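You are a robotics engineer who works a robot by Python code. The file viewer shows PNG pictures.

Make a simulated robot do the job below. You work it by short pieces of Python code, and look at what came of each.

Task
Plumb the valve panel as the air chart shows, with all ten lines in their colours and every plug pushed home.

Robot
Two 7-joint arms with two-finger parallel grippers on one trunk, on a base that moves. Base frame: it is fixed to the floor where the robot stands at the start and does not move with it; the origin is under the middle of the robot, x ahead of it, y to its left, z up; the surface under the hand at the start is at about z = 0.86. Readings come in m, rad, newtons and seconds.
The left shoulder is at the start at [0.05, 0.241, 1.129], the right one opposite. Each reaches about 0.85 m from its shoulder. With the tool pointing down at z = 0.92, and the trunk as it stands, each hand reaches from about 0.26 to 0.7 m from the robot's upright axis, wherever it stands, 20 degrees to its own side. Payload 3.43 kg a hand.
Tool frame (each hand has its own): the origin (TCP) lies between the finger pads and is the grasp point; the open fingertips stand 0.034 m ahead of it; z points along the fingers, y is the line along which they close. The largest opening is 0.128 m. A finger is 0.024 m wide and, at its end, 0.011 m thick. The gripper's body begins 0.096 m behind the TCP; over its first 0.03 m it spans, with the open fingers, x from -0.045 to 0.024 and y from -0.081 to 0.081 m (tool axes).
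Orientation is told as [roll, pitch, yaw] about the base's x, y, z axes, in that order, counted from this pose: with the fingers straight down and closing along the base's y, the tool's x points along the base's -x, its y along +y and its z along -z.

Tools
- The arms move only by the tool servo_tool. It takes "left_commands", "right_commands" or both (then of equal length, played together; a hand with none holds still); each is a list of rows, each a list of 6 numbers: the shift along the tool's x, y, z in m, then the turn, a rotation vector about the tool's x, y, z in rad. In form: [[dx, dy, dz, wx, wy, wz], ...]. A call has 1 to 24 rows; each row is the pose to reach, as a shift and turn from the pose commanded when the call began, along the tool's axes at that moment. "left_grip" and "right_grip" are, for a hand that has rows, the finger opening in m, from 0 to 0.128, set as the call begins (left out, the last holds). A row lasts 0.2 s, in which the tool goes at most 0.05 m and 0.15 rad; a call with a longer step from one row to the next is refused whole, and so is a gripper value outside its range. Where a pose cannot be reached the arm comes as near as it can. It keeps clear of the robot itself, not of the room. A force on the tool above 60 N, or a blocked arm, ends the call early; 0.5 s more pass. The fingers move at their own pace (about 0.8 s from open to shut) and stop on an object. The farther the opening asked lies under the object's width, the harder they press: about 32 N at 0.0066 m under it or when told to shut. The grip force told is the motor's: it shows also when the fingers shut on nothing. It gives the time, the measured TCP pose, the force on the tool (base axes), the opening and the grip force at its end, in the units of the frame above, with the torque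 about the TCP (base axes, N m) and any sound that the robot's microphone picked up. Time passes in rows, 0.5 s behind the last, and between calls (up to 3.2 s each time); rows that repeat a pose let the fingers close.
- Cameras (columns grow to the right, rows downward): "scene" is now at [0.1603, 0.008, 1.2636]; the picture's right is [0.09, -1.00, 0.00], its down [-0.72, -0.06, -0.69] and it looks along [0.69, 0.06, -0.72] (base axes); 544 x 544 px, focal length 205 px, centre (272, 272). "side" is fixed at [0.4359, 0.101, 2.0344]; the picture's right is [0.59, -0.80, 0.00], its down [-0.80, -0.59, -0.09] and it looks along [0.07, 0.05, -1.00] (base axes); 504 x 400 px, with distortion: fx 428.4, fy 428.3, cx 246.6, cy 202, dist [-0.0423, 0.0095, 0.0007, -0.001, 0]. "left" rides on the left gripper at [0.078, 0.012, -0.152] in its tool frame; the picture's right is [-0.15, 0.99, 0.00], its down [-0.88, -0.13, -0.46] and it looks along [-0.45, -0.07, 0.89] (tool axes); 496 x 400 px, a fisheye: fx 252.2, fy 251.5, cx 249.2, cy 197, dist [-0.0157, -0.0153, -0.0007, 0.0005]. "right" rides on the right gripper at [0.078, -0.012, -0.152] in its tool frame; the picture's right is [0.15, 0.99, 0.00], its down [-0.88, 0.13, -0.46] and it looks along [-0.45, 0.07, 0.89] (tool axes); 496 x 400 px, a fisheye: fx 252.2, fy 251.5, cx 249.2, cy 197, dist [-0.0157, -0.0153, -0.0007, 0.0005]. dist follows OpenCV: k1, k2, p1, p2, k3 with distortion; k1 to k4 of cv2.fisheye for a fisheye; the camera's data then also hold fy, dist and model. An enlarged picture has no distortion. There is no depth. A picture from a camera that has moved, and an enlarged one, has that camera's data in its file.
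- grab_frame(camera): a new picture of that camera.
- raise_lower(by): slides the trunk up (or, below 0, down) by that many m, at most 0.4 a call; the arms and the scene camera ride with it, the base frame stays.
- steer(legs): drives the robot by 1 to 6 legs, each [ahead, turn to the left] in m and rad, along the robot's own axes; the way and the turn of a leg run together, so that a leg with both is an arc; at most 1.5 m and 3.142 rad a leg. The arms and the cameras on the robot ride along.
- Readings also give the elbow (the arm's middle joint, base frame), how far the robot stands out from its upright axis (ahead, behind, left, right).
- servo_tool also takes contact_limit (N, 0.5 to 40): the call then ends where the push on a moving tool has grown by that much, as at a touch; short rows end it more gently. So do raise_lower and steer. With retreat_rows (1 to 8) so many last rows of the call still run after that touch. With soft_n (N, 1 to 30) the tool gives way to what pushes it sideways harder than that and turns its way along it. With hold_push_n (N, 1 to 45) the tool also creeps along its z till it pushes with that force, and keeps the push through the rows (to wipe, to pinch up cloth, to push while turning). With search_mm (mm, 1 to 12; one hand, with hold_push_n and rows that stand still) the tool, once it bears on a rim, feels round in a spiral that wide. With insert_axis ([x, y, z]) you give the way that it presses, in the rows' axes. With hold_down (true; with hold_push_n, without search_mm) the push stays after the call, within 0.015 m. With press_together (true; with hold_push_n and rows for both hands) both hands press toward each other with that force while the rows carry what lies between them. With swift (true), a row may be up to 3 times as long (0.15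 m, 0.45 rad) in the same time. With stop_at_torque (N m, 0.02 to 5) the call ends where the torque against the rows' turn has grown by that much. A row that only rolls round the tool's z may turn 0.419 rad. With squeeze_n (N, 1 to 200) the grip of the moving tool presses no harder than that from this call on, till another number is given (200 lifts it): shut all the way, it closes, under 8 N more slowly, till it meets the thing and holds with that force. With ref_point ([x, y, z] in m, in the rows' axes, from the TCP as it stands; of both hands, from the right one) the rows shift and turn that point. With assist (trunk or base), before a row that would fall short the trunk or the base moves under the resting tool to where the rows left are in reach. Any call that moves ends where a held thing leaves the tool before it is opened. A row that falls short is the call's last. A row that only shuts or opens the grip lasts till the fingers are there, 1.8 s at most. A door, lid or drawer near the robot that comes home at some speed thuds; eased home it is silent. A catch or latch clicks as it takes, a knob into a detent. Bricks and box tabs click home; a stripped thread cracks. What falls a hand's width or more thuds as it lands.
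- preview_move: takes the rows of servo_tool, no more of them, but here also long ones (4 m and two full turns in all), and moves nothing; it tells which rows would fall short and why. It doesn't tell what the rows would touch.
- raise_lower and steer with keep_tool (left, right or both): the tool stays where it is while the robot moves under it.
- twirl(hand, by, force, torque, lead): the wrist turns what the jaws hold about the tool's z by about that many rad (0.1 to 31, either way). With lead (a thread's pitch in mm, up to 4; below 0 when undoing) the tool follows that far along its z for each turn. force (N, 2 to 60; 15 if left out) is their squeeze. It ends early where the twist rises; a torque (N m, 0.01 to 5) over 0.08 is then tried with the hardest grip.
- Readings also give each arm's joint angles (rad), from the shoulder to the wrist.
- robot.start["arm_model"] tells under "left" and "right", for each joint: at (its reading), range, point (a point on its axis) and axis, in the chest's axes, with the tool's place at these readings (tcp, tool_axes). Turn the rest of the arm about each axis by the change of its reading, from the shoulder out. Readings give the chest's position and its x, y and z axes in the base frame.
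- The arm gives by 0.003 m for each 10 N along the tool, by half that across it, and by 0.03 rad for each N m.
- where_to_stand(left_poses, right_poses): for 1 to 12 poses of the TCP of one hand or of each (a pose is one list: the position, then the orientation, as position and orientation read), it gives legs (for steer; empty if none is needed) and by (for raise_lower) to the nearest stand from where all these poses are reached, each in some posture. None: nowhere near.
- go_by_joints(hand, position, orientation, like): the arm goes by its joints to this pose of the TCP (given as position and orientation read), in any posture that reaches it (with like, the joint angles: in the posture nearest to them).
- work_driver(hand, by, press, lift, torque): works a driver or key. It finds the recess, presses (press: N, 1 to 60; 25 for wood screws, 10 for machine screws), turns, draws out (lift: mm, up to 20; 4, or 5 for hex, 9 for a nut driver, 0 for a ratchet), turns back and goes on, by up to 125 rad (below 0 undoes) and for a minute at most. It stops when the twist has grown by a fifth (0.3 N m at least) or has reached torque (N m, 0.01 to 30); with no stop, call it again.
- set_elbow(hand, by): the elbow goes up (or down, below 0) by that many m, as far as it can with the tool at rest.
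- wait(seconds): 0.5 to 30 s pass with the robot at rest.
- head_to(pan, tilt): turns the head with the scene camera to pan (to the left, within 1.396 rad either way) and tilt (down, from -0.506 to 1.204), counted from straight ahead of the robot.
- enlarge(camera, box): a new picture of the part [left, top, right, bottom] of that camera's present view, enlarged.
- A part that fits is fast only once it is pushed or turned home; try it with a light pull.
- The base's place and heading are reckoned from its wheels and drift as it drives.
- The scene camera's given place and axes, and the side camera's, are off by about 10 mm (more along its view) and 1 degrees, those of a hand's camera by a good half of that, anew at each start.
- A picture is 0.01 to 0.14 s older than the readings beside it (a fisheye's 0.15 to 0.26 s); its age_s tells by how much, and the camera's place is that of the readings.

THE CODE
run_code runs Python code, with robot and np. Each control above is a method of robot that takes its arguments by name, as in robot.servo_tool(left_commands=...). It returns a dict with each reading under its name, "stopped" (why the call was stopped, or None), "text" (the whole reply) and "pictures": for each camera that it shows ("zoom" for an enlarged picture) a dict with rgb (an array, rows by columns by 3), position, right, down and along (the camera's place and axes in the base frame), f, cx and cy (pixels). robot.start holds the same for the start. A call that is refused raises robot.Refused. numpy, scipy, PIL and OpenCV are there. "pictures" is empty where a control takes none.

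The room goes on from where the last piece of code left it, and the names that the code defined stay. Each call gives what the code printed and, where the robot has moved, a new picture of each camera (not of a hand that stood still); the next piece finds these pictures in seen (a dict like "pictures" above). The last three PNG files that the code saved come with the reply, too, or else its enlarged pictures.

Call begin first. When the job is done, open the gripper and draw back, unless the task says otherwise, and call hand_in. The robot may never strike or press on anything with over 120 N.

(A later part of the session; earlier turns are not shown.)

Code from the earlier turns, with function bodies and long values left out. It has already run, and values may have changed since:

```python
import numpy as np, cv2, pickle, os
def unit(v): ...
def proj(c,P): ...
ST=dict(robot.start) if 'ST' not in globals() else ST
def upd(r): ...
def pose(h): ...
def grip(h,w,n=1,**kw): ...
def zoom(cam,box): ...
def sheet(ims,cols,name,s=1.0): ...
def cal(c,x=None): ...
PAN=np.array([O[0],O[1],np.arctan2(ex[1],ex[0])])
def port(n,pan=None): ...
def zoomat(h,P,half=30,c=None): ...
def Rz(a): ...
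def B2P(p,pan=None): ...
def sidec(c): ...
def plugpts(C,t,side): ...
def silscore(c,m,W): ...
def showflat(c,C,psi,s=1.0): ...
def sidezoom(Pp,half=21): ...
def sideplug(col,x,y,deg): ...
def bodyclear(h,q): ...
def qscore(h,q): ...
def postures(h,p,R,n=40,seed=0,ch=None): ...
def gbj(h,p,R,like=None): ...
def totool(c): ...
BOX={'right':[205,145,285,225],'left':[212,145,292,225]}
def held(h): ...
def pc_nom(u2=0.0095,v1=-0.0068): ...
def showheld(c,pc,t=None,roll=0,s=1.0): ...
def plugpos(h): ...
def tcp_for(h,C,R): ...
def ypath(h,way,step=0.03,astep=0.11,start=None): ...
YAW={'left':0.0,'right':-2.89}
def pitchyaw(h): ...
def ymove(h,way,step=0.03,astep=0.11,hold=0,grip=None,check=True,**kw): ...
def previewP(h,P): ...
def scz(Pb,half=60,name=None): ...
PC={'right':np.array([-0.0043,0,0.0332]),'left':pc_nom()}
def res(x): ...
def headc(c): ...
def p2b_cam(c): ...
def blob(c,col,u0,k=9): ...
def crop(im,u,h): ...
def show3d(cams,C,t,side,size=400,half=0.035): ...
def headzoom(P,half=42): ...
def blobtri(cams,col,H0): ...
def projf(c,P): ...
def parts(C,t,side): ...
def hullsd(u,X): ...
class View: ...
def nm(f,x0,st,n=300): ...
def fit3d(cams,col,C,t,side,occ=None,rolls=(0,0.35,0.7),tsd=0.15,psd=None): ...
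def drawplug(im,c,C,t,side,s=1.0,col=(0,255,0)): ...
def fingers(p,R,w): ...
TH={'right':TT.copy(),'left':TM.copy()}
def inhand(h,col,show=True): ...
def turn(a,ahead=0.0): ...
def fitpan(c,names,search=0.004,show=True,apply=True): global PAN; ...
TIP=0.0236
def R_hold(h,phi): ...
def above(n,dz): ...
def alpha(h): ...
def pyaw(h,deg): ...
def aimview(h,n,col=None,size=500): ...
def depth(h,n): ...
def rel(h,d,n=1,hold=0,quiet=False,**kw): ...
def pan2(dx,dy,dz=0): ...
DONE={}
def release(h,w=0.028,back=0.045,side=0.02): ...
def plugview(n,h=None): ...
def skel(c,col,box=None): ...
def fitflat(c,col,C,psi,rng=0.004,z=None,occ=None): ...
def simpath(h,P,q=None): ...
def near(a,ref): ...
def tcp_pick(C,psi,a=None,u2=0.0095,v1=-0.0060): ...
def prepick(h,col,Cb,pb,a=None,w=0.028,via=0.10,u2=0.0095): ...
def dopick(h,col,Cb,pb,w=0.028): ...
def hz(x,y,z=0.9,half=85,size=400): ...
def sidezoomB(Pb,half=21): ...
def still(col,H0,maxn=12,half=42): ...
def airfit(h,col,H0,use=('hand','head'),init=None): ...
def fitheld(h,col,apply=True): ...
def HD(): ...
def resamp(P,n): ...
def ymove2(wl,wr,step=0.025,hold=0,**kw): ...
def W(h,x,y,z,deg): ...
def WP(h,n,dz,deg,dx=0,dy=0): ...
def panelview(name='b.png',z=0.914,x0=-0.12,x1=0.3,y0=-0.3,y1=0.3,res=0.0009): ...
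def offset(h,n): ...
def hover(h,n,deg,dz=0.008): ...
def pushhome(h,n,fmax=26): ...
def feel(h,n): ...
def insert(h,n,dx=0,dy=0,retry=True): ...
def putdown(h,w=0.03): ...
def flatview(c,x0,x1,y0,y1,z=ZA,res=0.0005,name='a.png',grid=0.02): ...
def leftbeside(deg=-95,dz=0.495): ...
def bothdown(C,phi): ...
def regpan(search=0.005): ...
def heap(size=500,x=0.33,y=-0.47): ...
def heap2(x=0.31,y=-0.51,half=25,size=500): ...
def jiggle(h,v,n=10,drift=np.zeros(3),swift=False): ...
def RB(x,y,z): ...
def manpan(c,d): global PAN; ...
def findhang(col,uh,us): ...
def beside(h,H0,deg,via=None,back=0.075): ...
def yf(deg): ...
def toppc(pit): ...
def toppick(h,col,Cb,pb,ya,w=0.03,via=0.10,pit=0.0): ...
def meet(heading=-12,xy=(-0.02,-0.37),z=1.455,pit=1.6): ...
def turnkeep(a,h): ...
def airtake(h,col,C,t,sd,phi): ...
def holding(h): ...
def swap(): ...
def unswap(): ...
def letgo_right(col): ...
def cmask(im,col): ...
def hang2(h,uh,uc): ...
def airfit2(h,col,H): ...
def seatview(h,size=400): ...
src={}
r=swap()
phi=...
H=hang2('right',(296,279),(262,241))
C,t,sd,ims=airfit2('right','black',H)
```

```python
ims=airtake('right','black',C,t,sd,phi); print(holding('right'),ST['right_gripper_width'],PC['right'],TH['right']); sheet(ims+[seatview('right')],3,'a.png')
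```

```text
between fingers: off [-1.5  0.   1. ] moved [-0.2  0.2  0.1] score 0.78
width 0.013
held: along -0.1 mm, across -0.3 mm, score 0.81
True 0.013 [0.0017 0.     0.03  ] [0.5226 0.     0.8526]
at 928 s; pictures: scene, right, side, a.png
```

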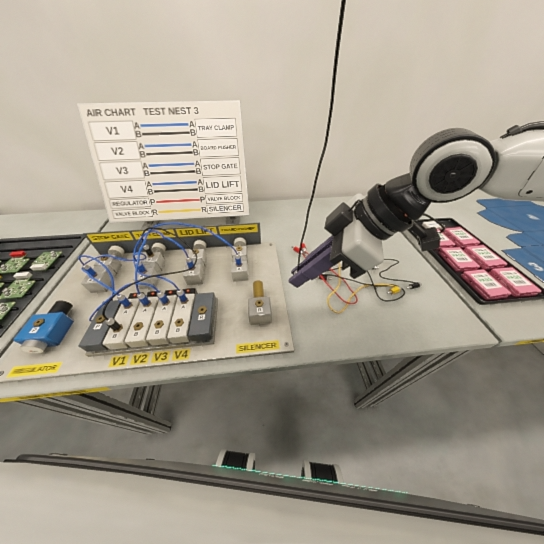

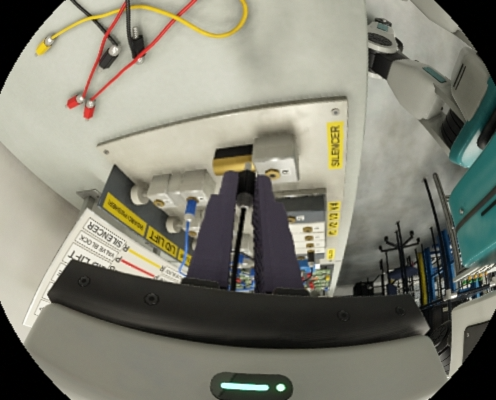

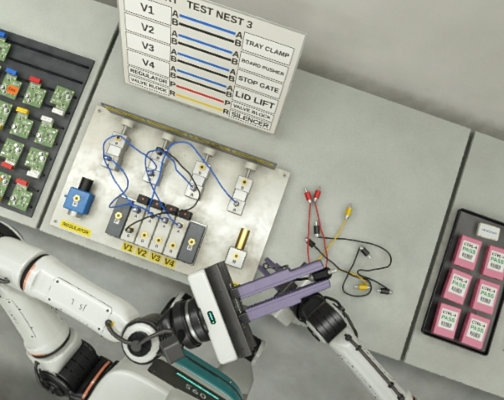

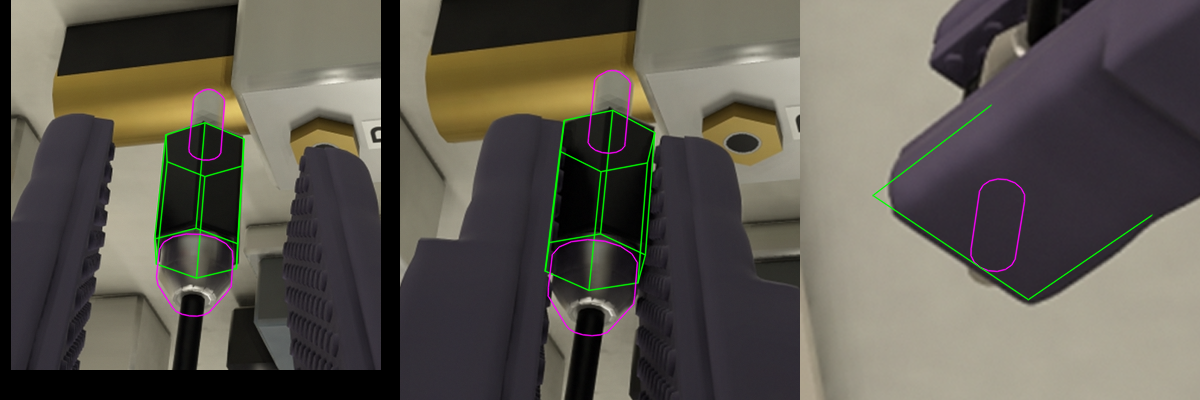

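```python
r=unswap(); print(r and r['stopped'],holding('left'),holding('right'))
PC['left']=PC['left']+0.0008*TH['left']; PC['right']=PC['right']+0.0004*TH['right']
print(B2P(plugpos('left')),B2P(plugpos('right')))
turn(np.radians(9)+PAN[2]-HD()); upd(robot.head_to(pan=0.15,tilt=0.81)); regpan(0.008)
print(B2P(plugpos('left')),B2P(plugpos('right')))
sheet([hz(0.17,0.16,0.95,35,600),hz(0.0,0.0,0.93,45,600)],2,'a.png'); panelview()
```

```text
None True True
[ 0.1069 -0.1885  1.1303] [ 0.0441 -0.4833  1.1196]
base [-0.0007, -0.0023, 0.435] in panel [-0.4096 -0.2158  0.    ] 8.8 None
panel shift [ 1.6 -1.3 -4.5] resid mm [0.1 0.1 0.1 0.  0.1 0.  0.1 0.7 0.2]
[ 0.0637 -0.0106  1.1286] [ 0.1098 -0.3071  1.1201]
at 939 s; pictures: scene, right, left, side, a.png, b.png
```

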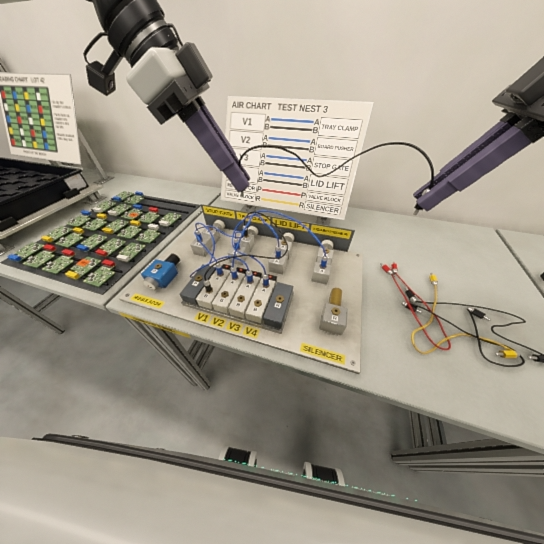

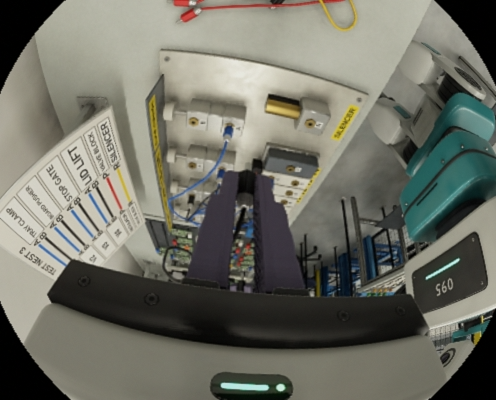

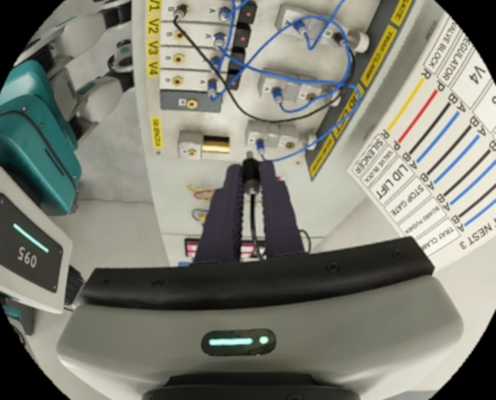

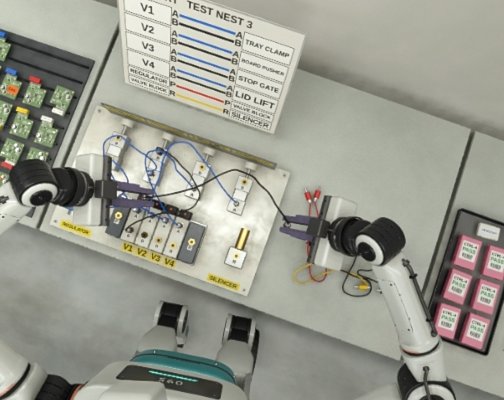

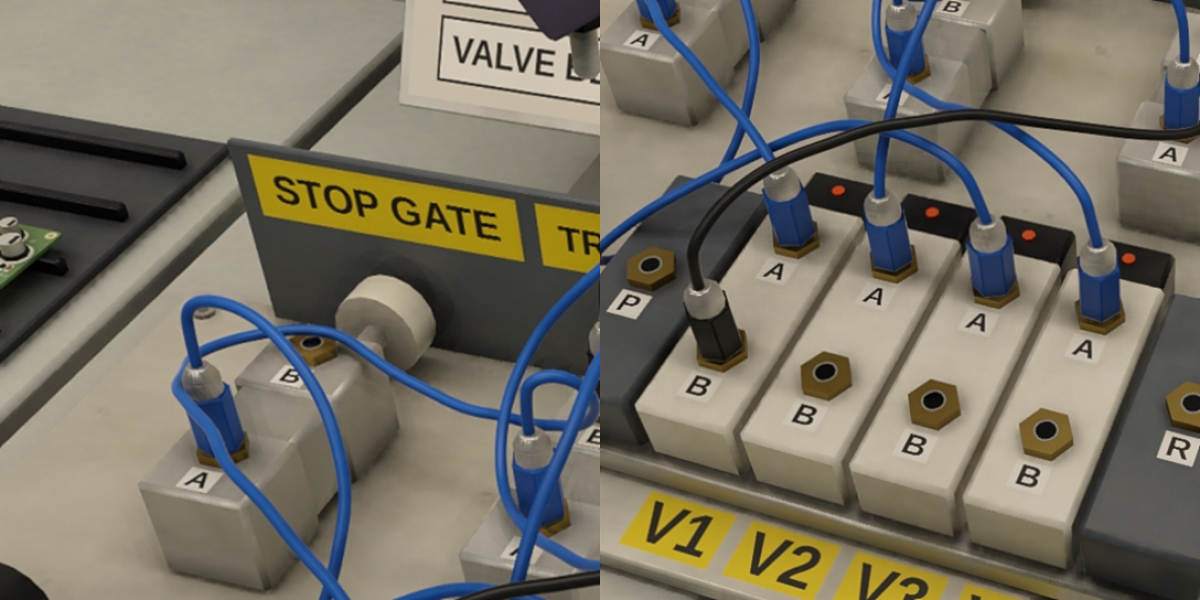

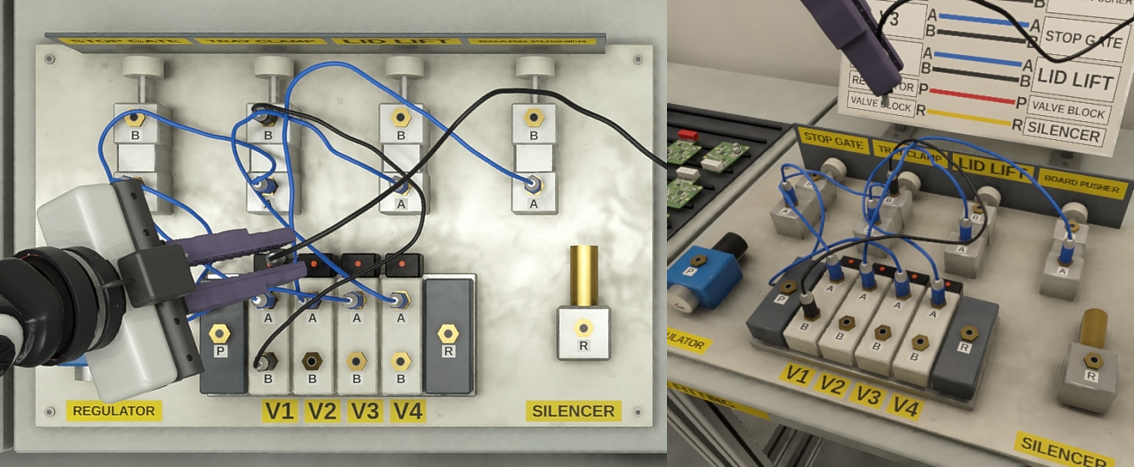

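```python
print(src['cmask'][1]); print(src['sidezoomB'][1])
def hull(cams,col,x0,x1,y0,y1,z0,z1,st=0.0015,thr=0.5):
    X,Y,Z=np.meshgrid(np.arange(x0,x1,st),np.arange(y0,y1,st),np.arange(z0,z1,st),indexing='ij')
    Pp=np.c_[X.ravel(),Y.ravel(),Z.ravel()]; Pb=Pp@Rz(PAN[2]).T+[PAN[0],PAN[1],0]
    ok=np.ones(len(Pp),bool)
    for c in cams:
        m=cmask(c['rgb'],col); uv=np.round(proj(c,Pb)).astype(int); H,Wd=m.shape
        ins=(uv[:,0]>=0)&(uv[:,0]<Wd)&(uv[:,1]>=0)&(uv[:,1]<H); v=np.zeros(len(Pp)); v[ins]=m[uv[ins,1],uv[ins,0]]
        ok&=v>thr
    return Pp[ok]
X=port('SGB')+[0,0,0.01]
ch=headzoom(X,28); cs=sidezoomB(X)
try:
    Q=hull([ch,cs],'blue',0.15,0.24,0.12,0.23,0.90,1.0)
    print(len(Q))
    for y in np.arange(0.12,0.23,0.01):
        q=Q[abs(Q[:,1]-y)<0.002]
        if len(q): print(round(y*1000),(q.min(0)*1000).round(0),(q.max(0)*1000).round(0))
except Exception as e: print(e)
sheet([cv2.resize(c['rgb'],(600,600)) for c in (ch,cs)],2,'a.png')
```

```text
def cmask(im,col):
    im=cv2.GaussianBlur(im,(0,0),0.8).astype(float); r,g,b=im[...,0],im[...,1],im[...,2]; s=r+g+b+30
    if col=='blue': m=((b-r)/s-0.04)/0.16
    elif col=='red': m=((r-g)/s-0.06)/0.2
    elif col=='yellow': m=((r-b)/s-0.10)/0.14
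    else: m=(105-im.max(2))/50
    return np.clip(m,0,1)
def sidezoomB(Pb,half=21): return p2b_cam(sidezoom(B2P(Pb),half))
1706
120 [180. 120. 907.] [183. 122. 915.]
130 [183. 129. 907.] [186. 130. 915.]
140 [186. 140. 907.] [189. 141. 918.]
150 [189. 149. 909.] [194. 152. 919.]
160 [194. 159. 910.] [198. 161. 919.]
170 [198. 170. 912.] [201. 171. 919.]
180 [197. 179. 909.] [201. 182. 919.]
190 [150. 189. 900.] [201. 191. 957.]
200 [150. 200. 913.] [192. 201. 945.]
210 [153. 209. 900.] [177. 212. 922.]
at 939 s; pictures: a.png
```

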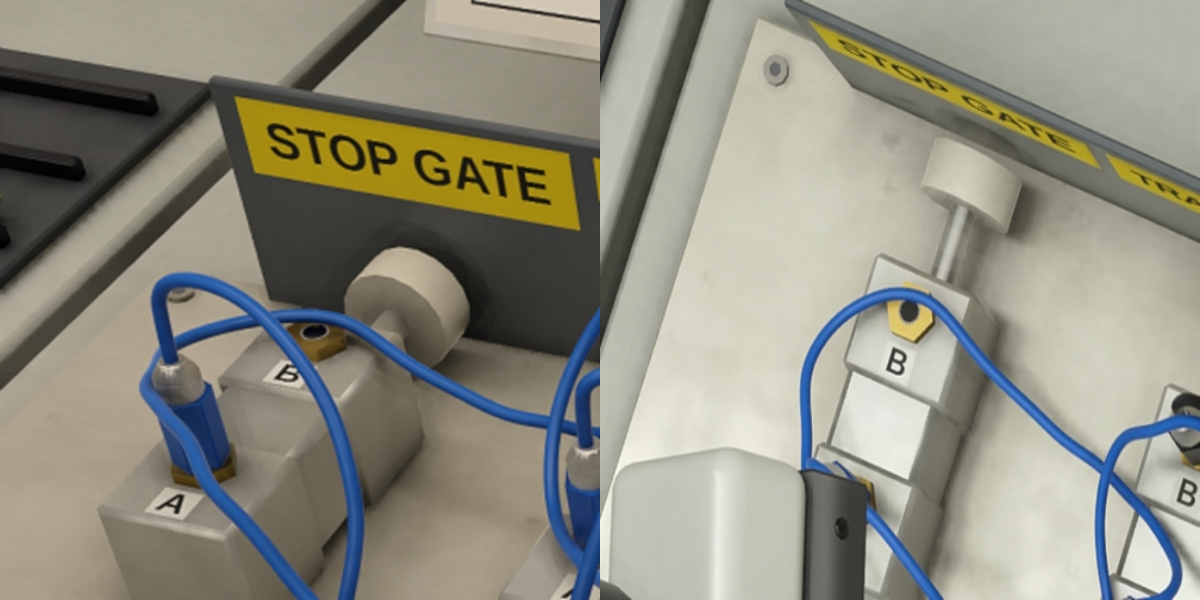

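```python
print(np.degrees(YAW['left']-PAN[2]),np.degrees(YAW['right']-PAN[2])%360)
r=ymove2([W('left',0.15,0.13,1.10,-55),WP('left','SGB',0.06,-55,-14,-29)],[W('right',0.03,-0.20,1.11,75),W('right',0.0,-0.15,1.09,70)])
if r and not r['stopped']:
    r=ymove('left',[WP('left','SGB',0.008,-55,-14,-29)],step=0.008,contact_limit=6,hold=1)
    print(B2P(plugpos('left')))
    sheet([hz(0.19,0.16,0.92,25,600),cv2.resize(zoomat('left',port('SGB'),60)['rgb'],(600,600))],2,'a.png')
```

```text
-70.95396330082518 94.24038635469492
[0.1802 0.1501 0.9469]
at 944 s; pictures: scene, right, left, side, a.png
```

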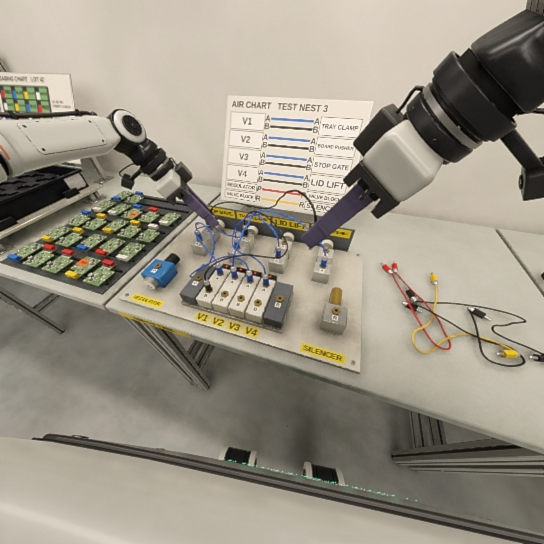

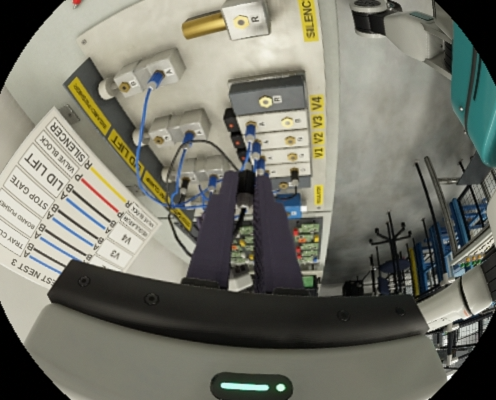

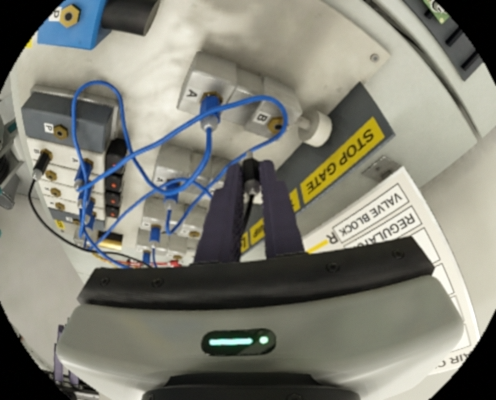

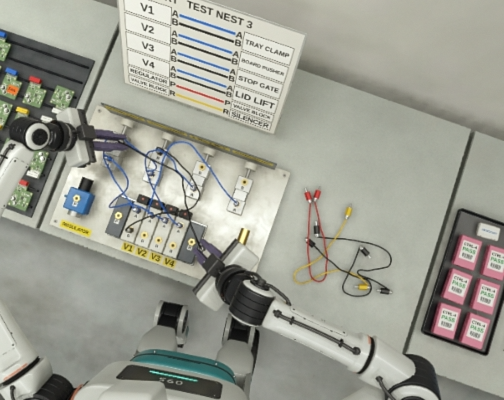

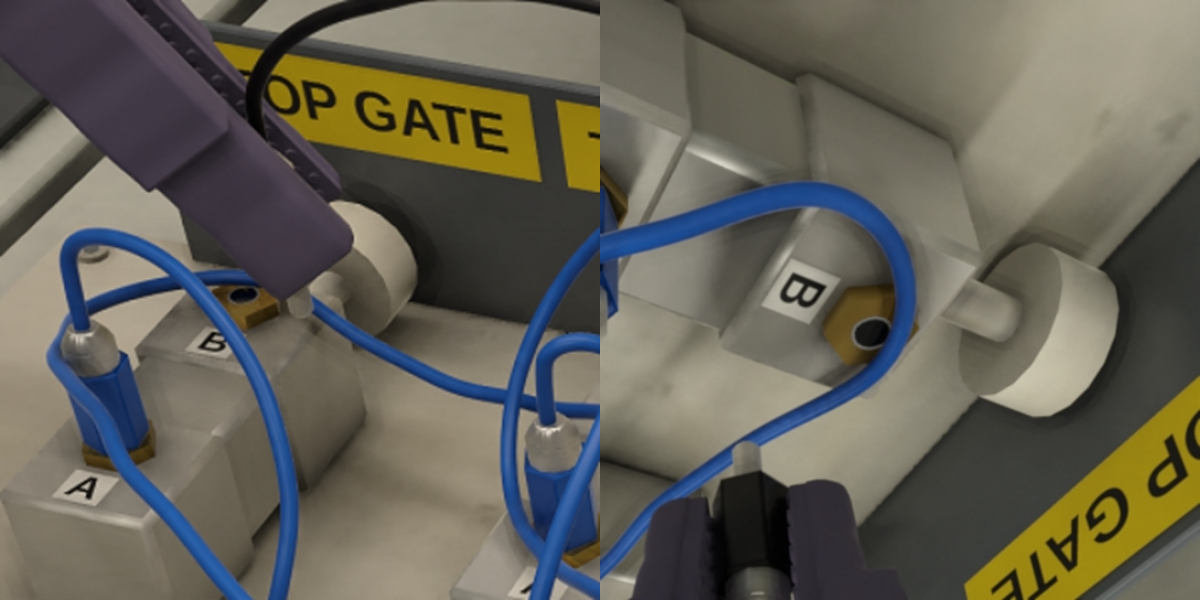

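```python
r=rel('left',[0,0,-0.0165],8,contact_limit=4); print(r['stopped'],B2P(plugpos('left')))
i1=cv2.resize(zoomat('left',port('SGB'),60)['rgb'],(600,600))
if not r['stopped']:
    r=rel('left',pan2(36,0),12,1,contact_limit=4); print(r['stopped'],B2P(plugpos('left')),ST['left_wrist_force'])
sheet([i1,hz(0.19,0.16,0.92,25,600),cv2.resize(zoomat('left',port('SGB'),60)['rgb'],(600,600))],3,'a.png')
```

```text
None [0.1816 0.1507 0.9299]
None [0.217  0.1509 0.93  ] [-0.1, 0.5, 0.5]
at 949 s; pictures: scene, left, side, a.png
```

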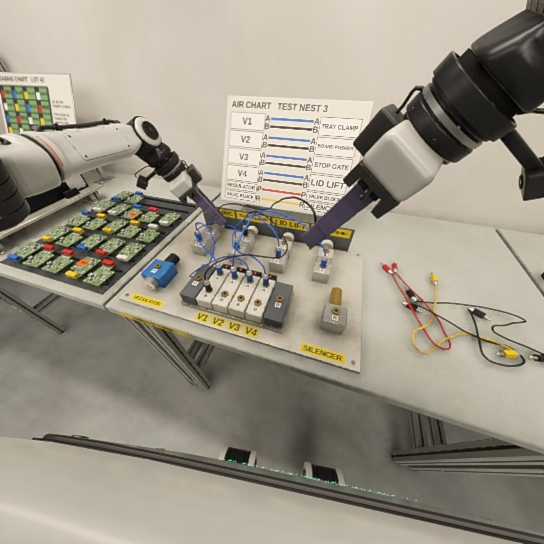

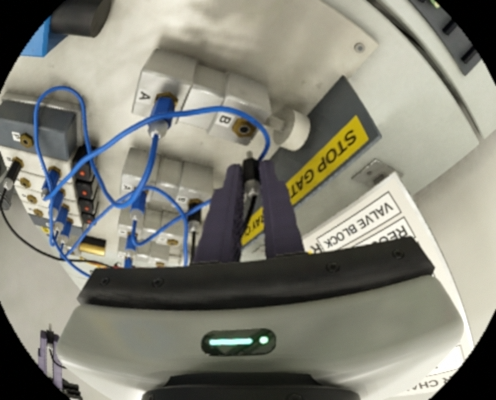

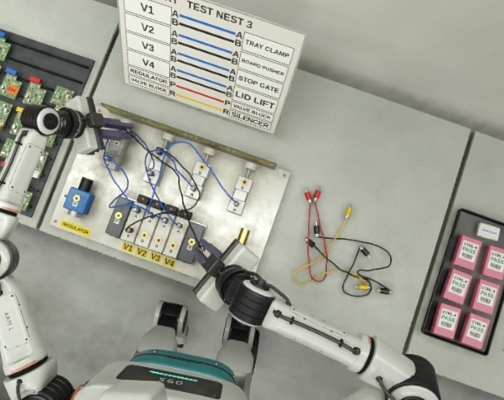

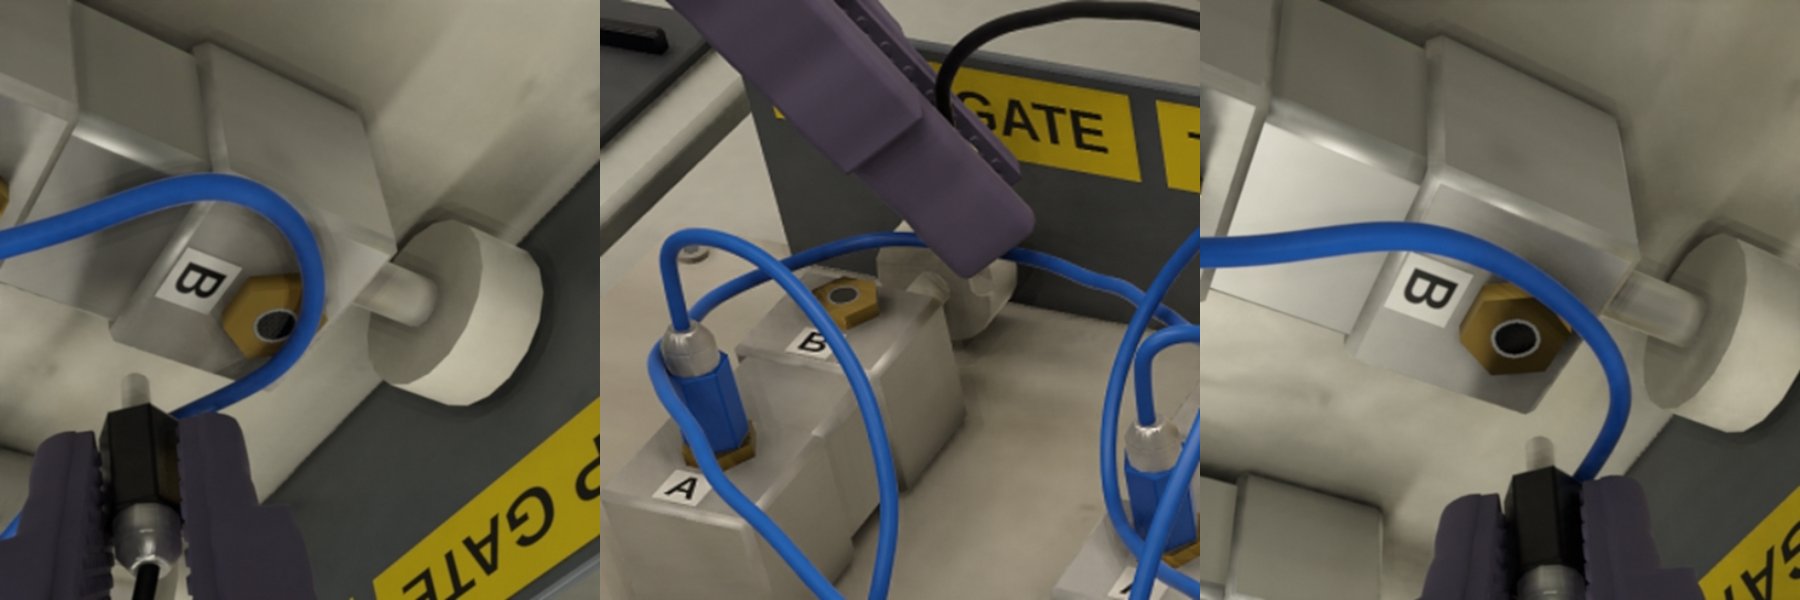

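```python
r=rel('left',pan2(-8,0,11.5),5,contact_limit=4)
r=ymove('left',[WP('left','SGB',0.004,-55)],step=0.006,contact_limit=5,hold=1)
ims=hover('left','SGB',-55,dz=0.004)
sheet(ims+[hz(0.19,0.18,0.92,22,400),cv2.resize(zoomat('left',port('SGB'),45)['rgb'],(400,400))],4,'a.png')
```

```text
offset [-0.6  1.1  3.7] port seen off [-0.2 -0.5]
offset [ 0.3 -0.1  3.4] port seen off [ 0.8 -0.8]
left SGB tip-port mm (panel axes) [ 0.7 -0.4  3.4] tilt deg [0.  0.1]
at 954 s; pictures: scene, left, side, a.png
```

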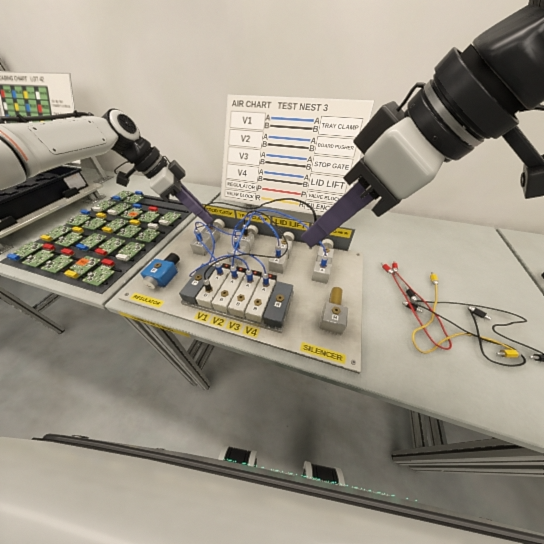

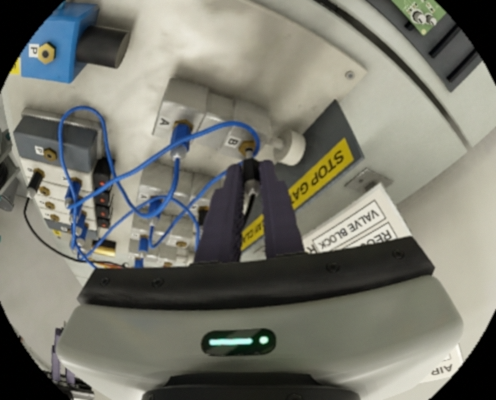

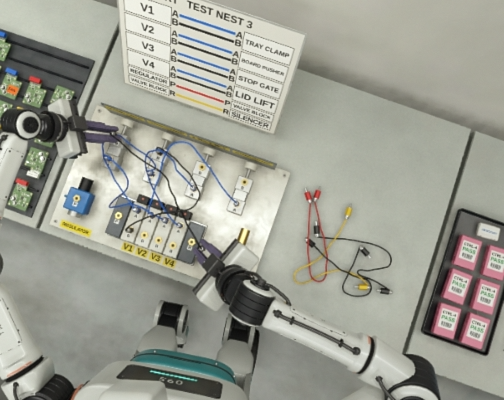

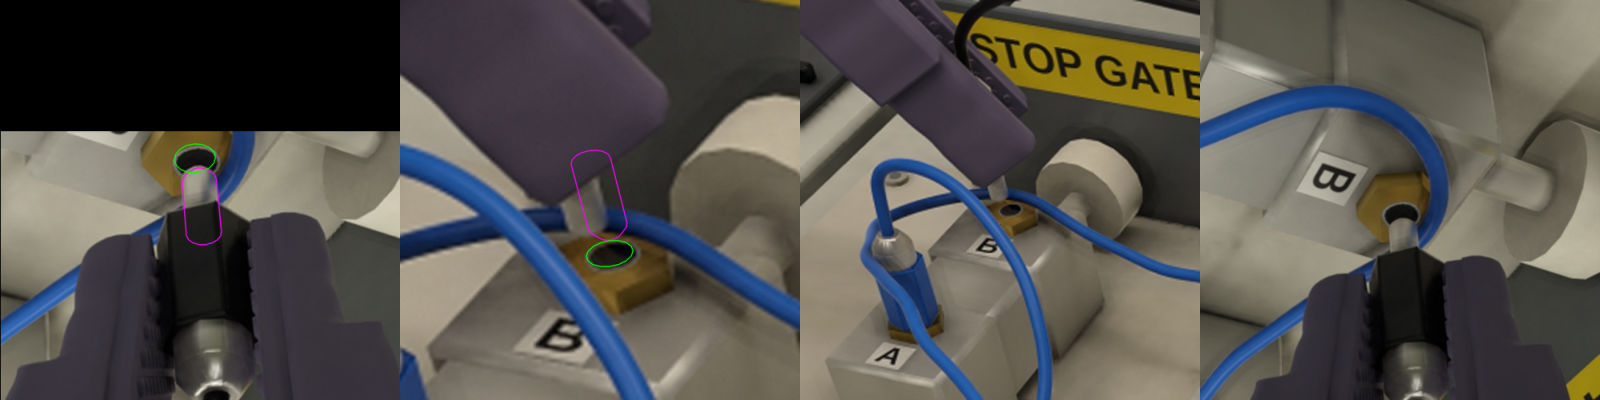

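```python
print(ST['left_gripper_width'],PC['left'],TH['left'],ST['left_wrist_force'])
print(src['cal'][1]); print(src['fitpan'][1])
ch=headzoom(port('SGB')+[0,0,0.008],12); hc=cal(zoom('left',[225,130,275,180]))
sheet([seatview('left',600),cv2.resize(ch['rgb'],(600,600)),cv2.resize(hc['rgb'],(600,600))],3,'a.png'); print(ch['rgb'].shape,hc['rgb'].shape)
```

```text
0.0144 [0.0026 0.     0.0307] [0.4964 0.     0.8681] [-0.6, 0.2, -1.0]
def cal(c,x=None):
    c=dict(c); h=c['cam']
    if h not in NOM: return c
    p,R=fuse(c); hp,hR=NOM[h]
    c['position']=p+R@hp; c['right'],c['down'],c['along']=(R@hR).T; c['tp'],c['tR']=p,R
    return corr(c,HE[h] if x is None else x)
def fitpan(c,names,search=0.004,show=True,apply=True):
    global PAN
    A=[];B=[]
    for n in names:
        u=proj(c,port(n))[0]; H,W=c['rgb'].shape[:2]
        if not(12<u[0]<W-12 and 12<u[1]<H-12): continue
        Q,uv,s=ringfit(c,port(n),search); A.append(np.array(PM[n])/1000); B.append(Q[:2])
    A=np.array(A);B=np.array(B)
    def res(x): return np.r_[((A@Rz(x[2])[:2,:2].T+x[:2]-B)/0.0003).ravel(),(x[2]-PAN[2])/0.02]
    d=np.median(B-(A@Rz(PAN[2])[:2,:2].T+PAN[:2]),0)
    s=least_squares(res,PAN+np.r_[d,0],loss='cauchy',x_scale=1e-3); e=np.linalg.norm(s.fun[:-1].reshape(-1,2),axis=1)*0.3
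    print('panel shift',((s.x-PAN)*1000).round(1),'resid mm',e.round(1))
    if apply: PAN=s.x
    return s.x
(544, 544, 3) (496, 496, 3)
at 954 s; pictures: a.png
```

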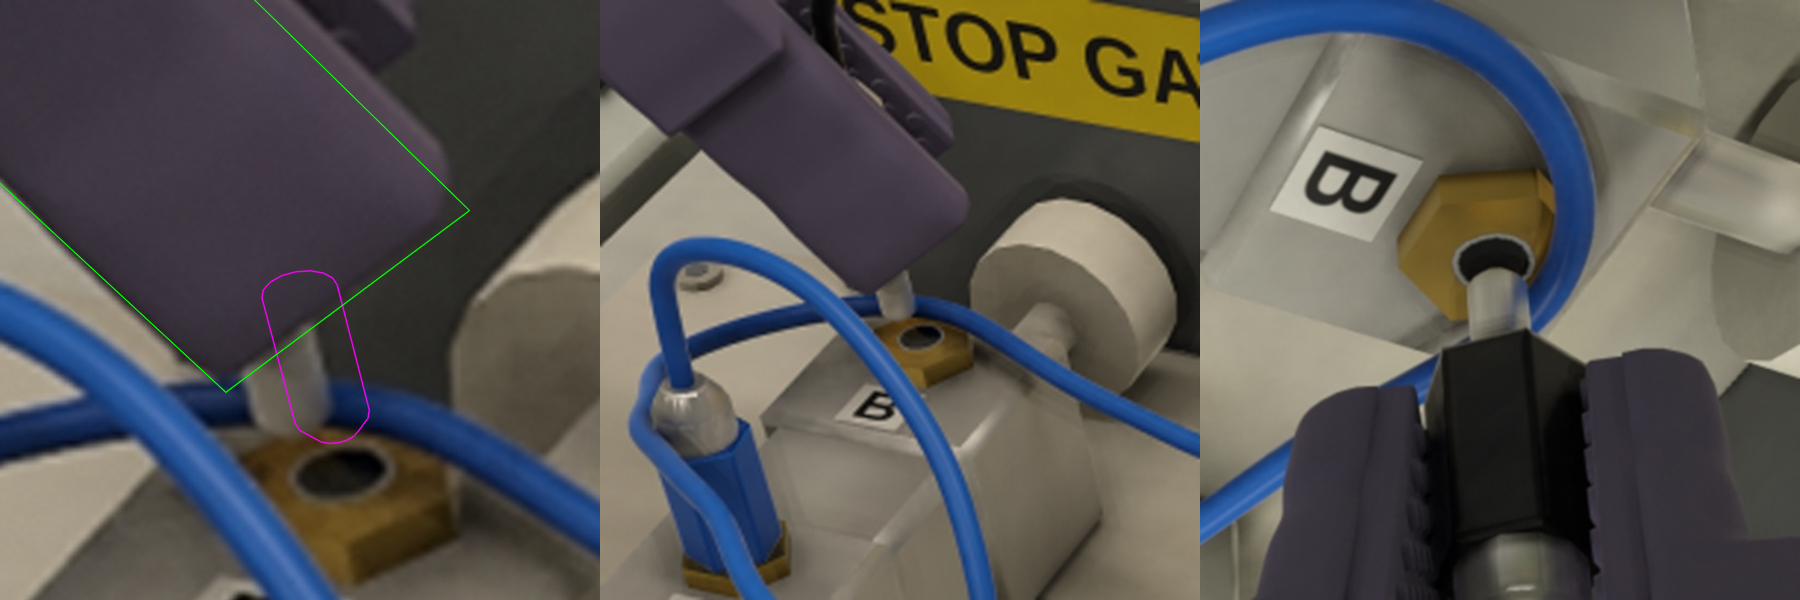

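```python
def fixray(h,dmm):
    """dmm: seen minus drawn stem tip in the head picture (mm right, mm down); slide the plug model along the hand camera's ray"""
    hc=cal(zoom(h,BOX[h])); p,R=hc['tp'],hc['tR']; tip=p+R@(PC[h]+TIP*TH[h]); c=headzoom(tip,30)
    ray=unit(hc['position']-tip); ppm=c['f']/np.linalg.norm(tip-c['position'])
    j=(proj(c,tip+0.001*ray)[0]-proj(c,tip)[0])/ppm*1000; s=float(j@np.array(dmm)/(j@j))
    print('per mm',j.round(2),'slide %.1f mm'%s,'left over',(np.array(dmm)-s*j).round(1)); PC[h]=PC[h]+R.T@ray*s/1000; return s
fixray('left',(-3.25,-0.75)); print(PC['left'])
ims=hover('left','SGB',-55,dz=0.003)
sheet(ims+[seatview('left',400)],3,'a.png')
```

```text
per mm [-0.96 -0.51] slide 3.0 mm left over [-0.4  0.8]
[0.0035 0.0002 0.0279]
offset [-0.8  1.2  3.7] port seen off [-1.5  0.5]
offset [0.3 0.3 4.9] port seen off [-0.4 -1.4]
left SGB tip-port mm (panel axes) [-0.4 -0.7  4.9] tilt deg [-0.   0.1]
at 955 s; pictures: scene, side, a.png
```

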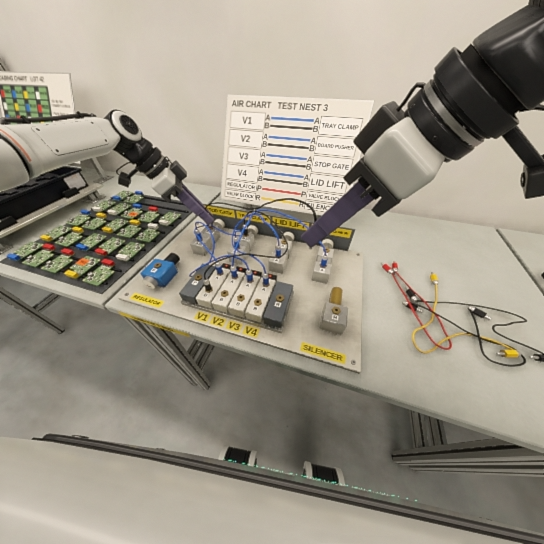

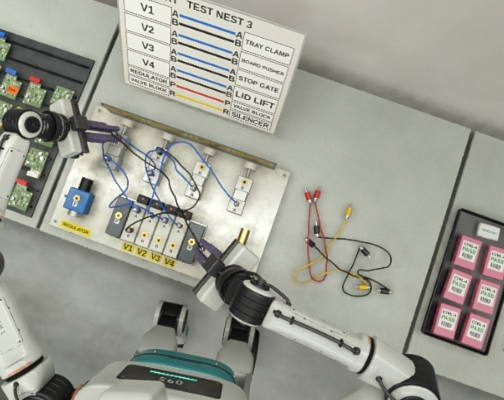

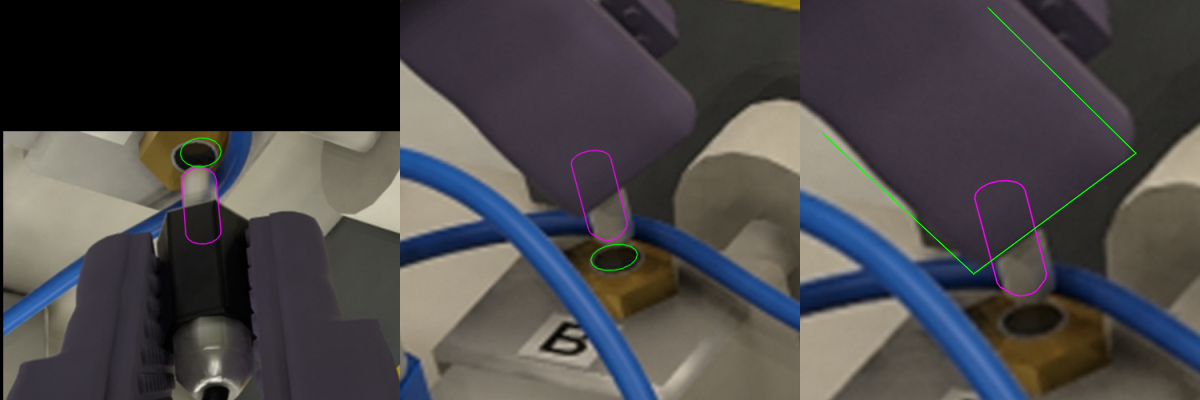

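```python
ok=insert('left','SGB'); print(ok)
sheet(plugview('SGB','left'),2,'a.png')
```

```text
first stop: depth 4.4 stopped None [0.0, -0.1, -3.1]
push: depth 8.4 free None [-4.6  1.5 11.8]
push: depth 10.2 free None [-5.6  2.7 16.6]
push: depth 10.1 free None [-7.7  2.7 22.9]
push: depth 9.8 stopped None [-4.   1.8  2.9]
eased [-2.5  1.2  1.2] depth 10.1; pull [-2.1  2.1 -3.5] depth 10.0
False
at 968 s; pictures: scene, left, side, a.png
```

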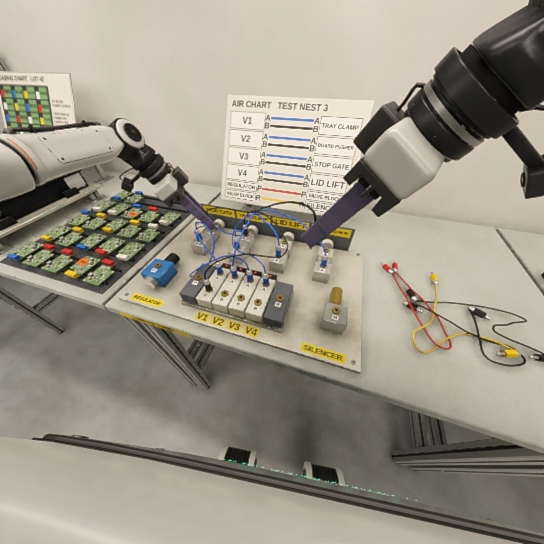

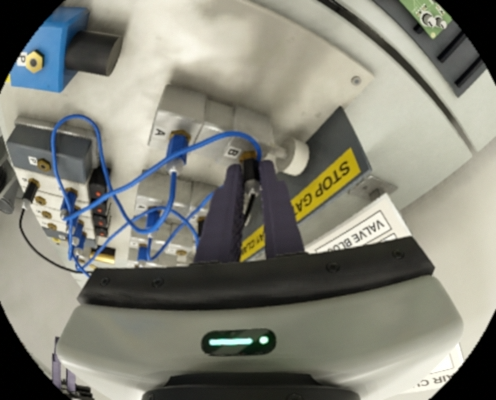

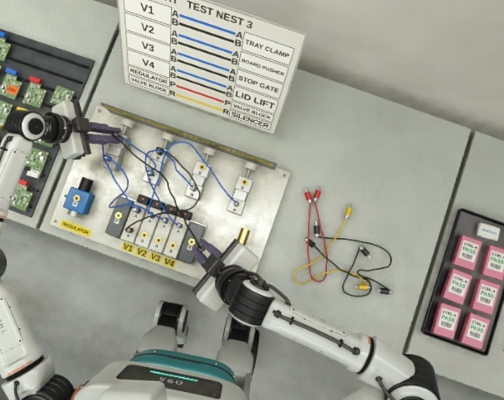

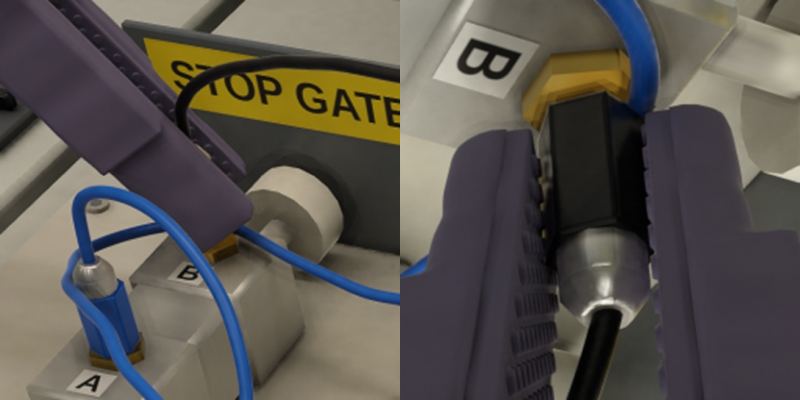

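```python
grip('left',0.034,4); rel('left',[0,0,0.012],4,1)
ch=headzoom(port('SGB')+[0,0,0.008],12); hc=cal(zoomat('left',port('SGB')+[0,0,0.005],35)); cs=sidezoomB(port('SGB'),12)
sheet([cv2.resize(c['rgb'],(600,600)) for c in (ch,hc,cs)],3,'a.png')
```

```text
at 970 s; pictures: scene, left, side, a.png
```

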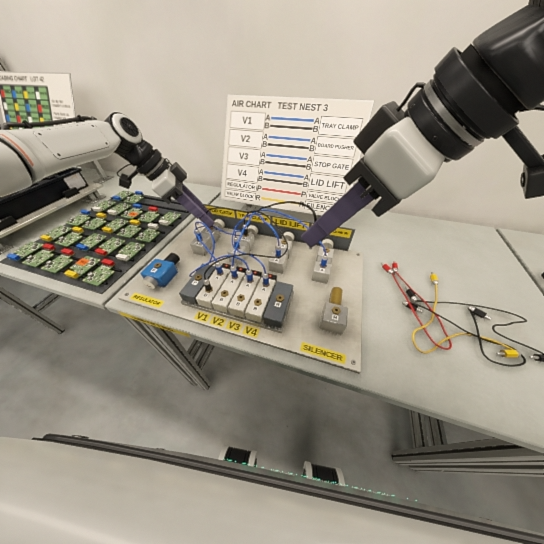

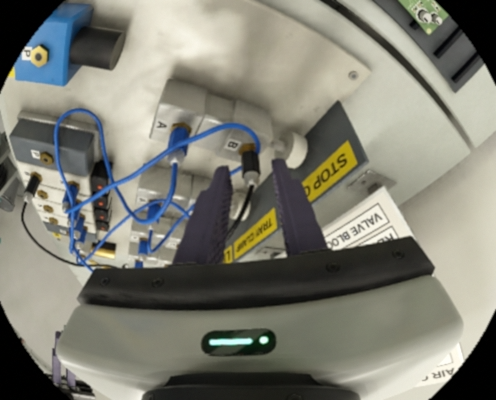

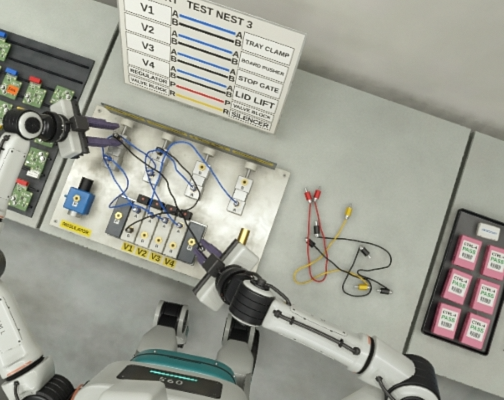

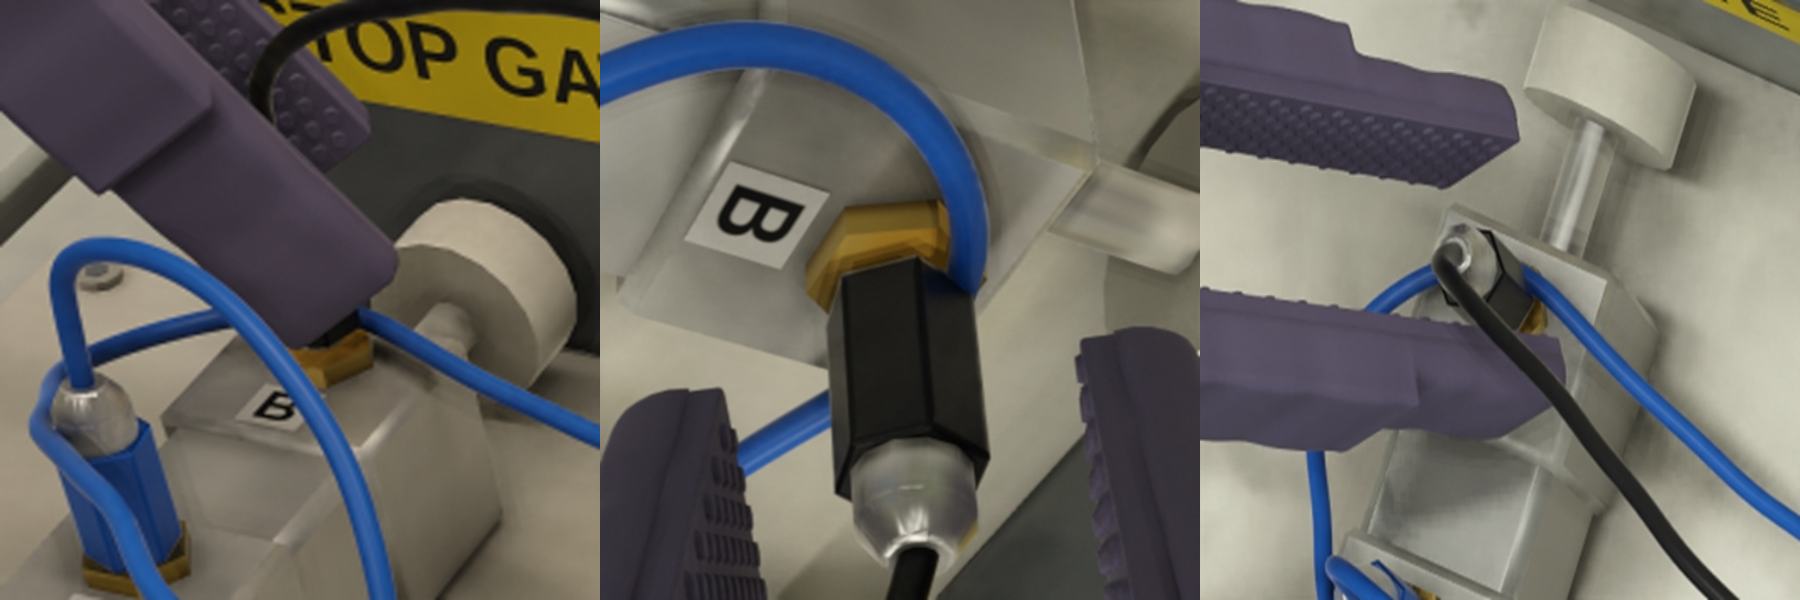

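```python
DONE.pop('SGB',None)
p_in=pose('left')[0]-[0,0,0.012]; PCin=PC['left'].copy()
a=unit(pose('left')[1][:,2]*[1,1,0]); b=np.cross([0,0,1],a); print(Rz(-PAN[2])@a,Rz(-PAN[2])@b)
rel('left',-a*0.029+b*0.004,5,contact_limit=4)
r=rel('left',[0,0,-0.018],9,1,contact_limit=3); print(r['stopped'])
p,R=pose('left'); print('low corner',B2P(p+R@[0.012,0,0.034]))
ch=headzoom(port('SGB')+[0,0,0.008],16); hc=cal(zoomat('left',port('SGB')+[0,0,0.005]-a*0.015,50)); cs=sidezoomB(port('SGB'),16)
sheet([cv2.resize(c['rgb'],(600,600)) for c in (ch,hc,cs)],3,'a.png')
```

```text
[ 0.5719 -0.8203  0.    ] [0.8203 0.5719 0.    ]
None
low corner [0.179  0.2095 0.912 ]
at 974 s; pictures: scene, left, side, a.png
```

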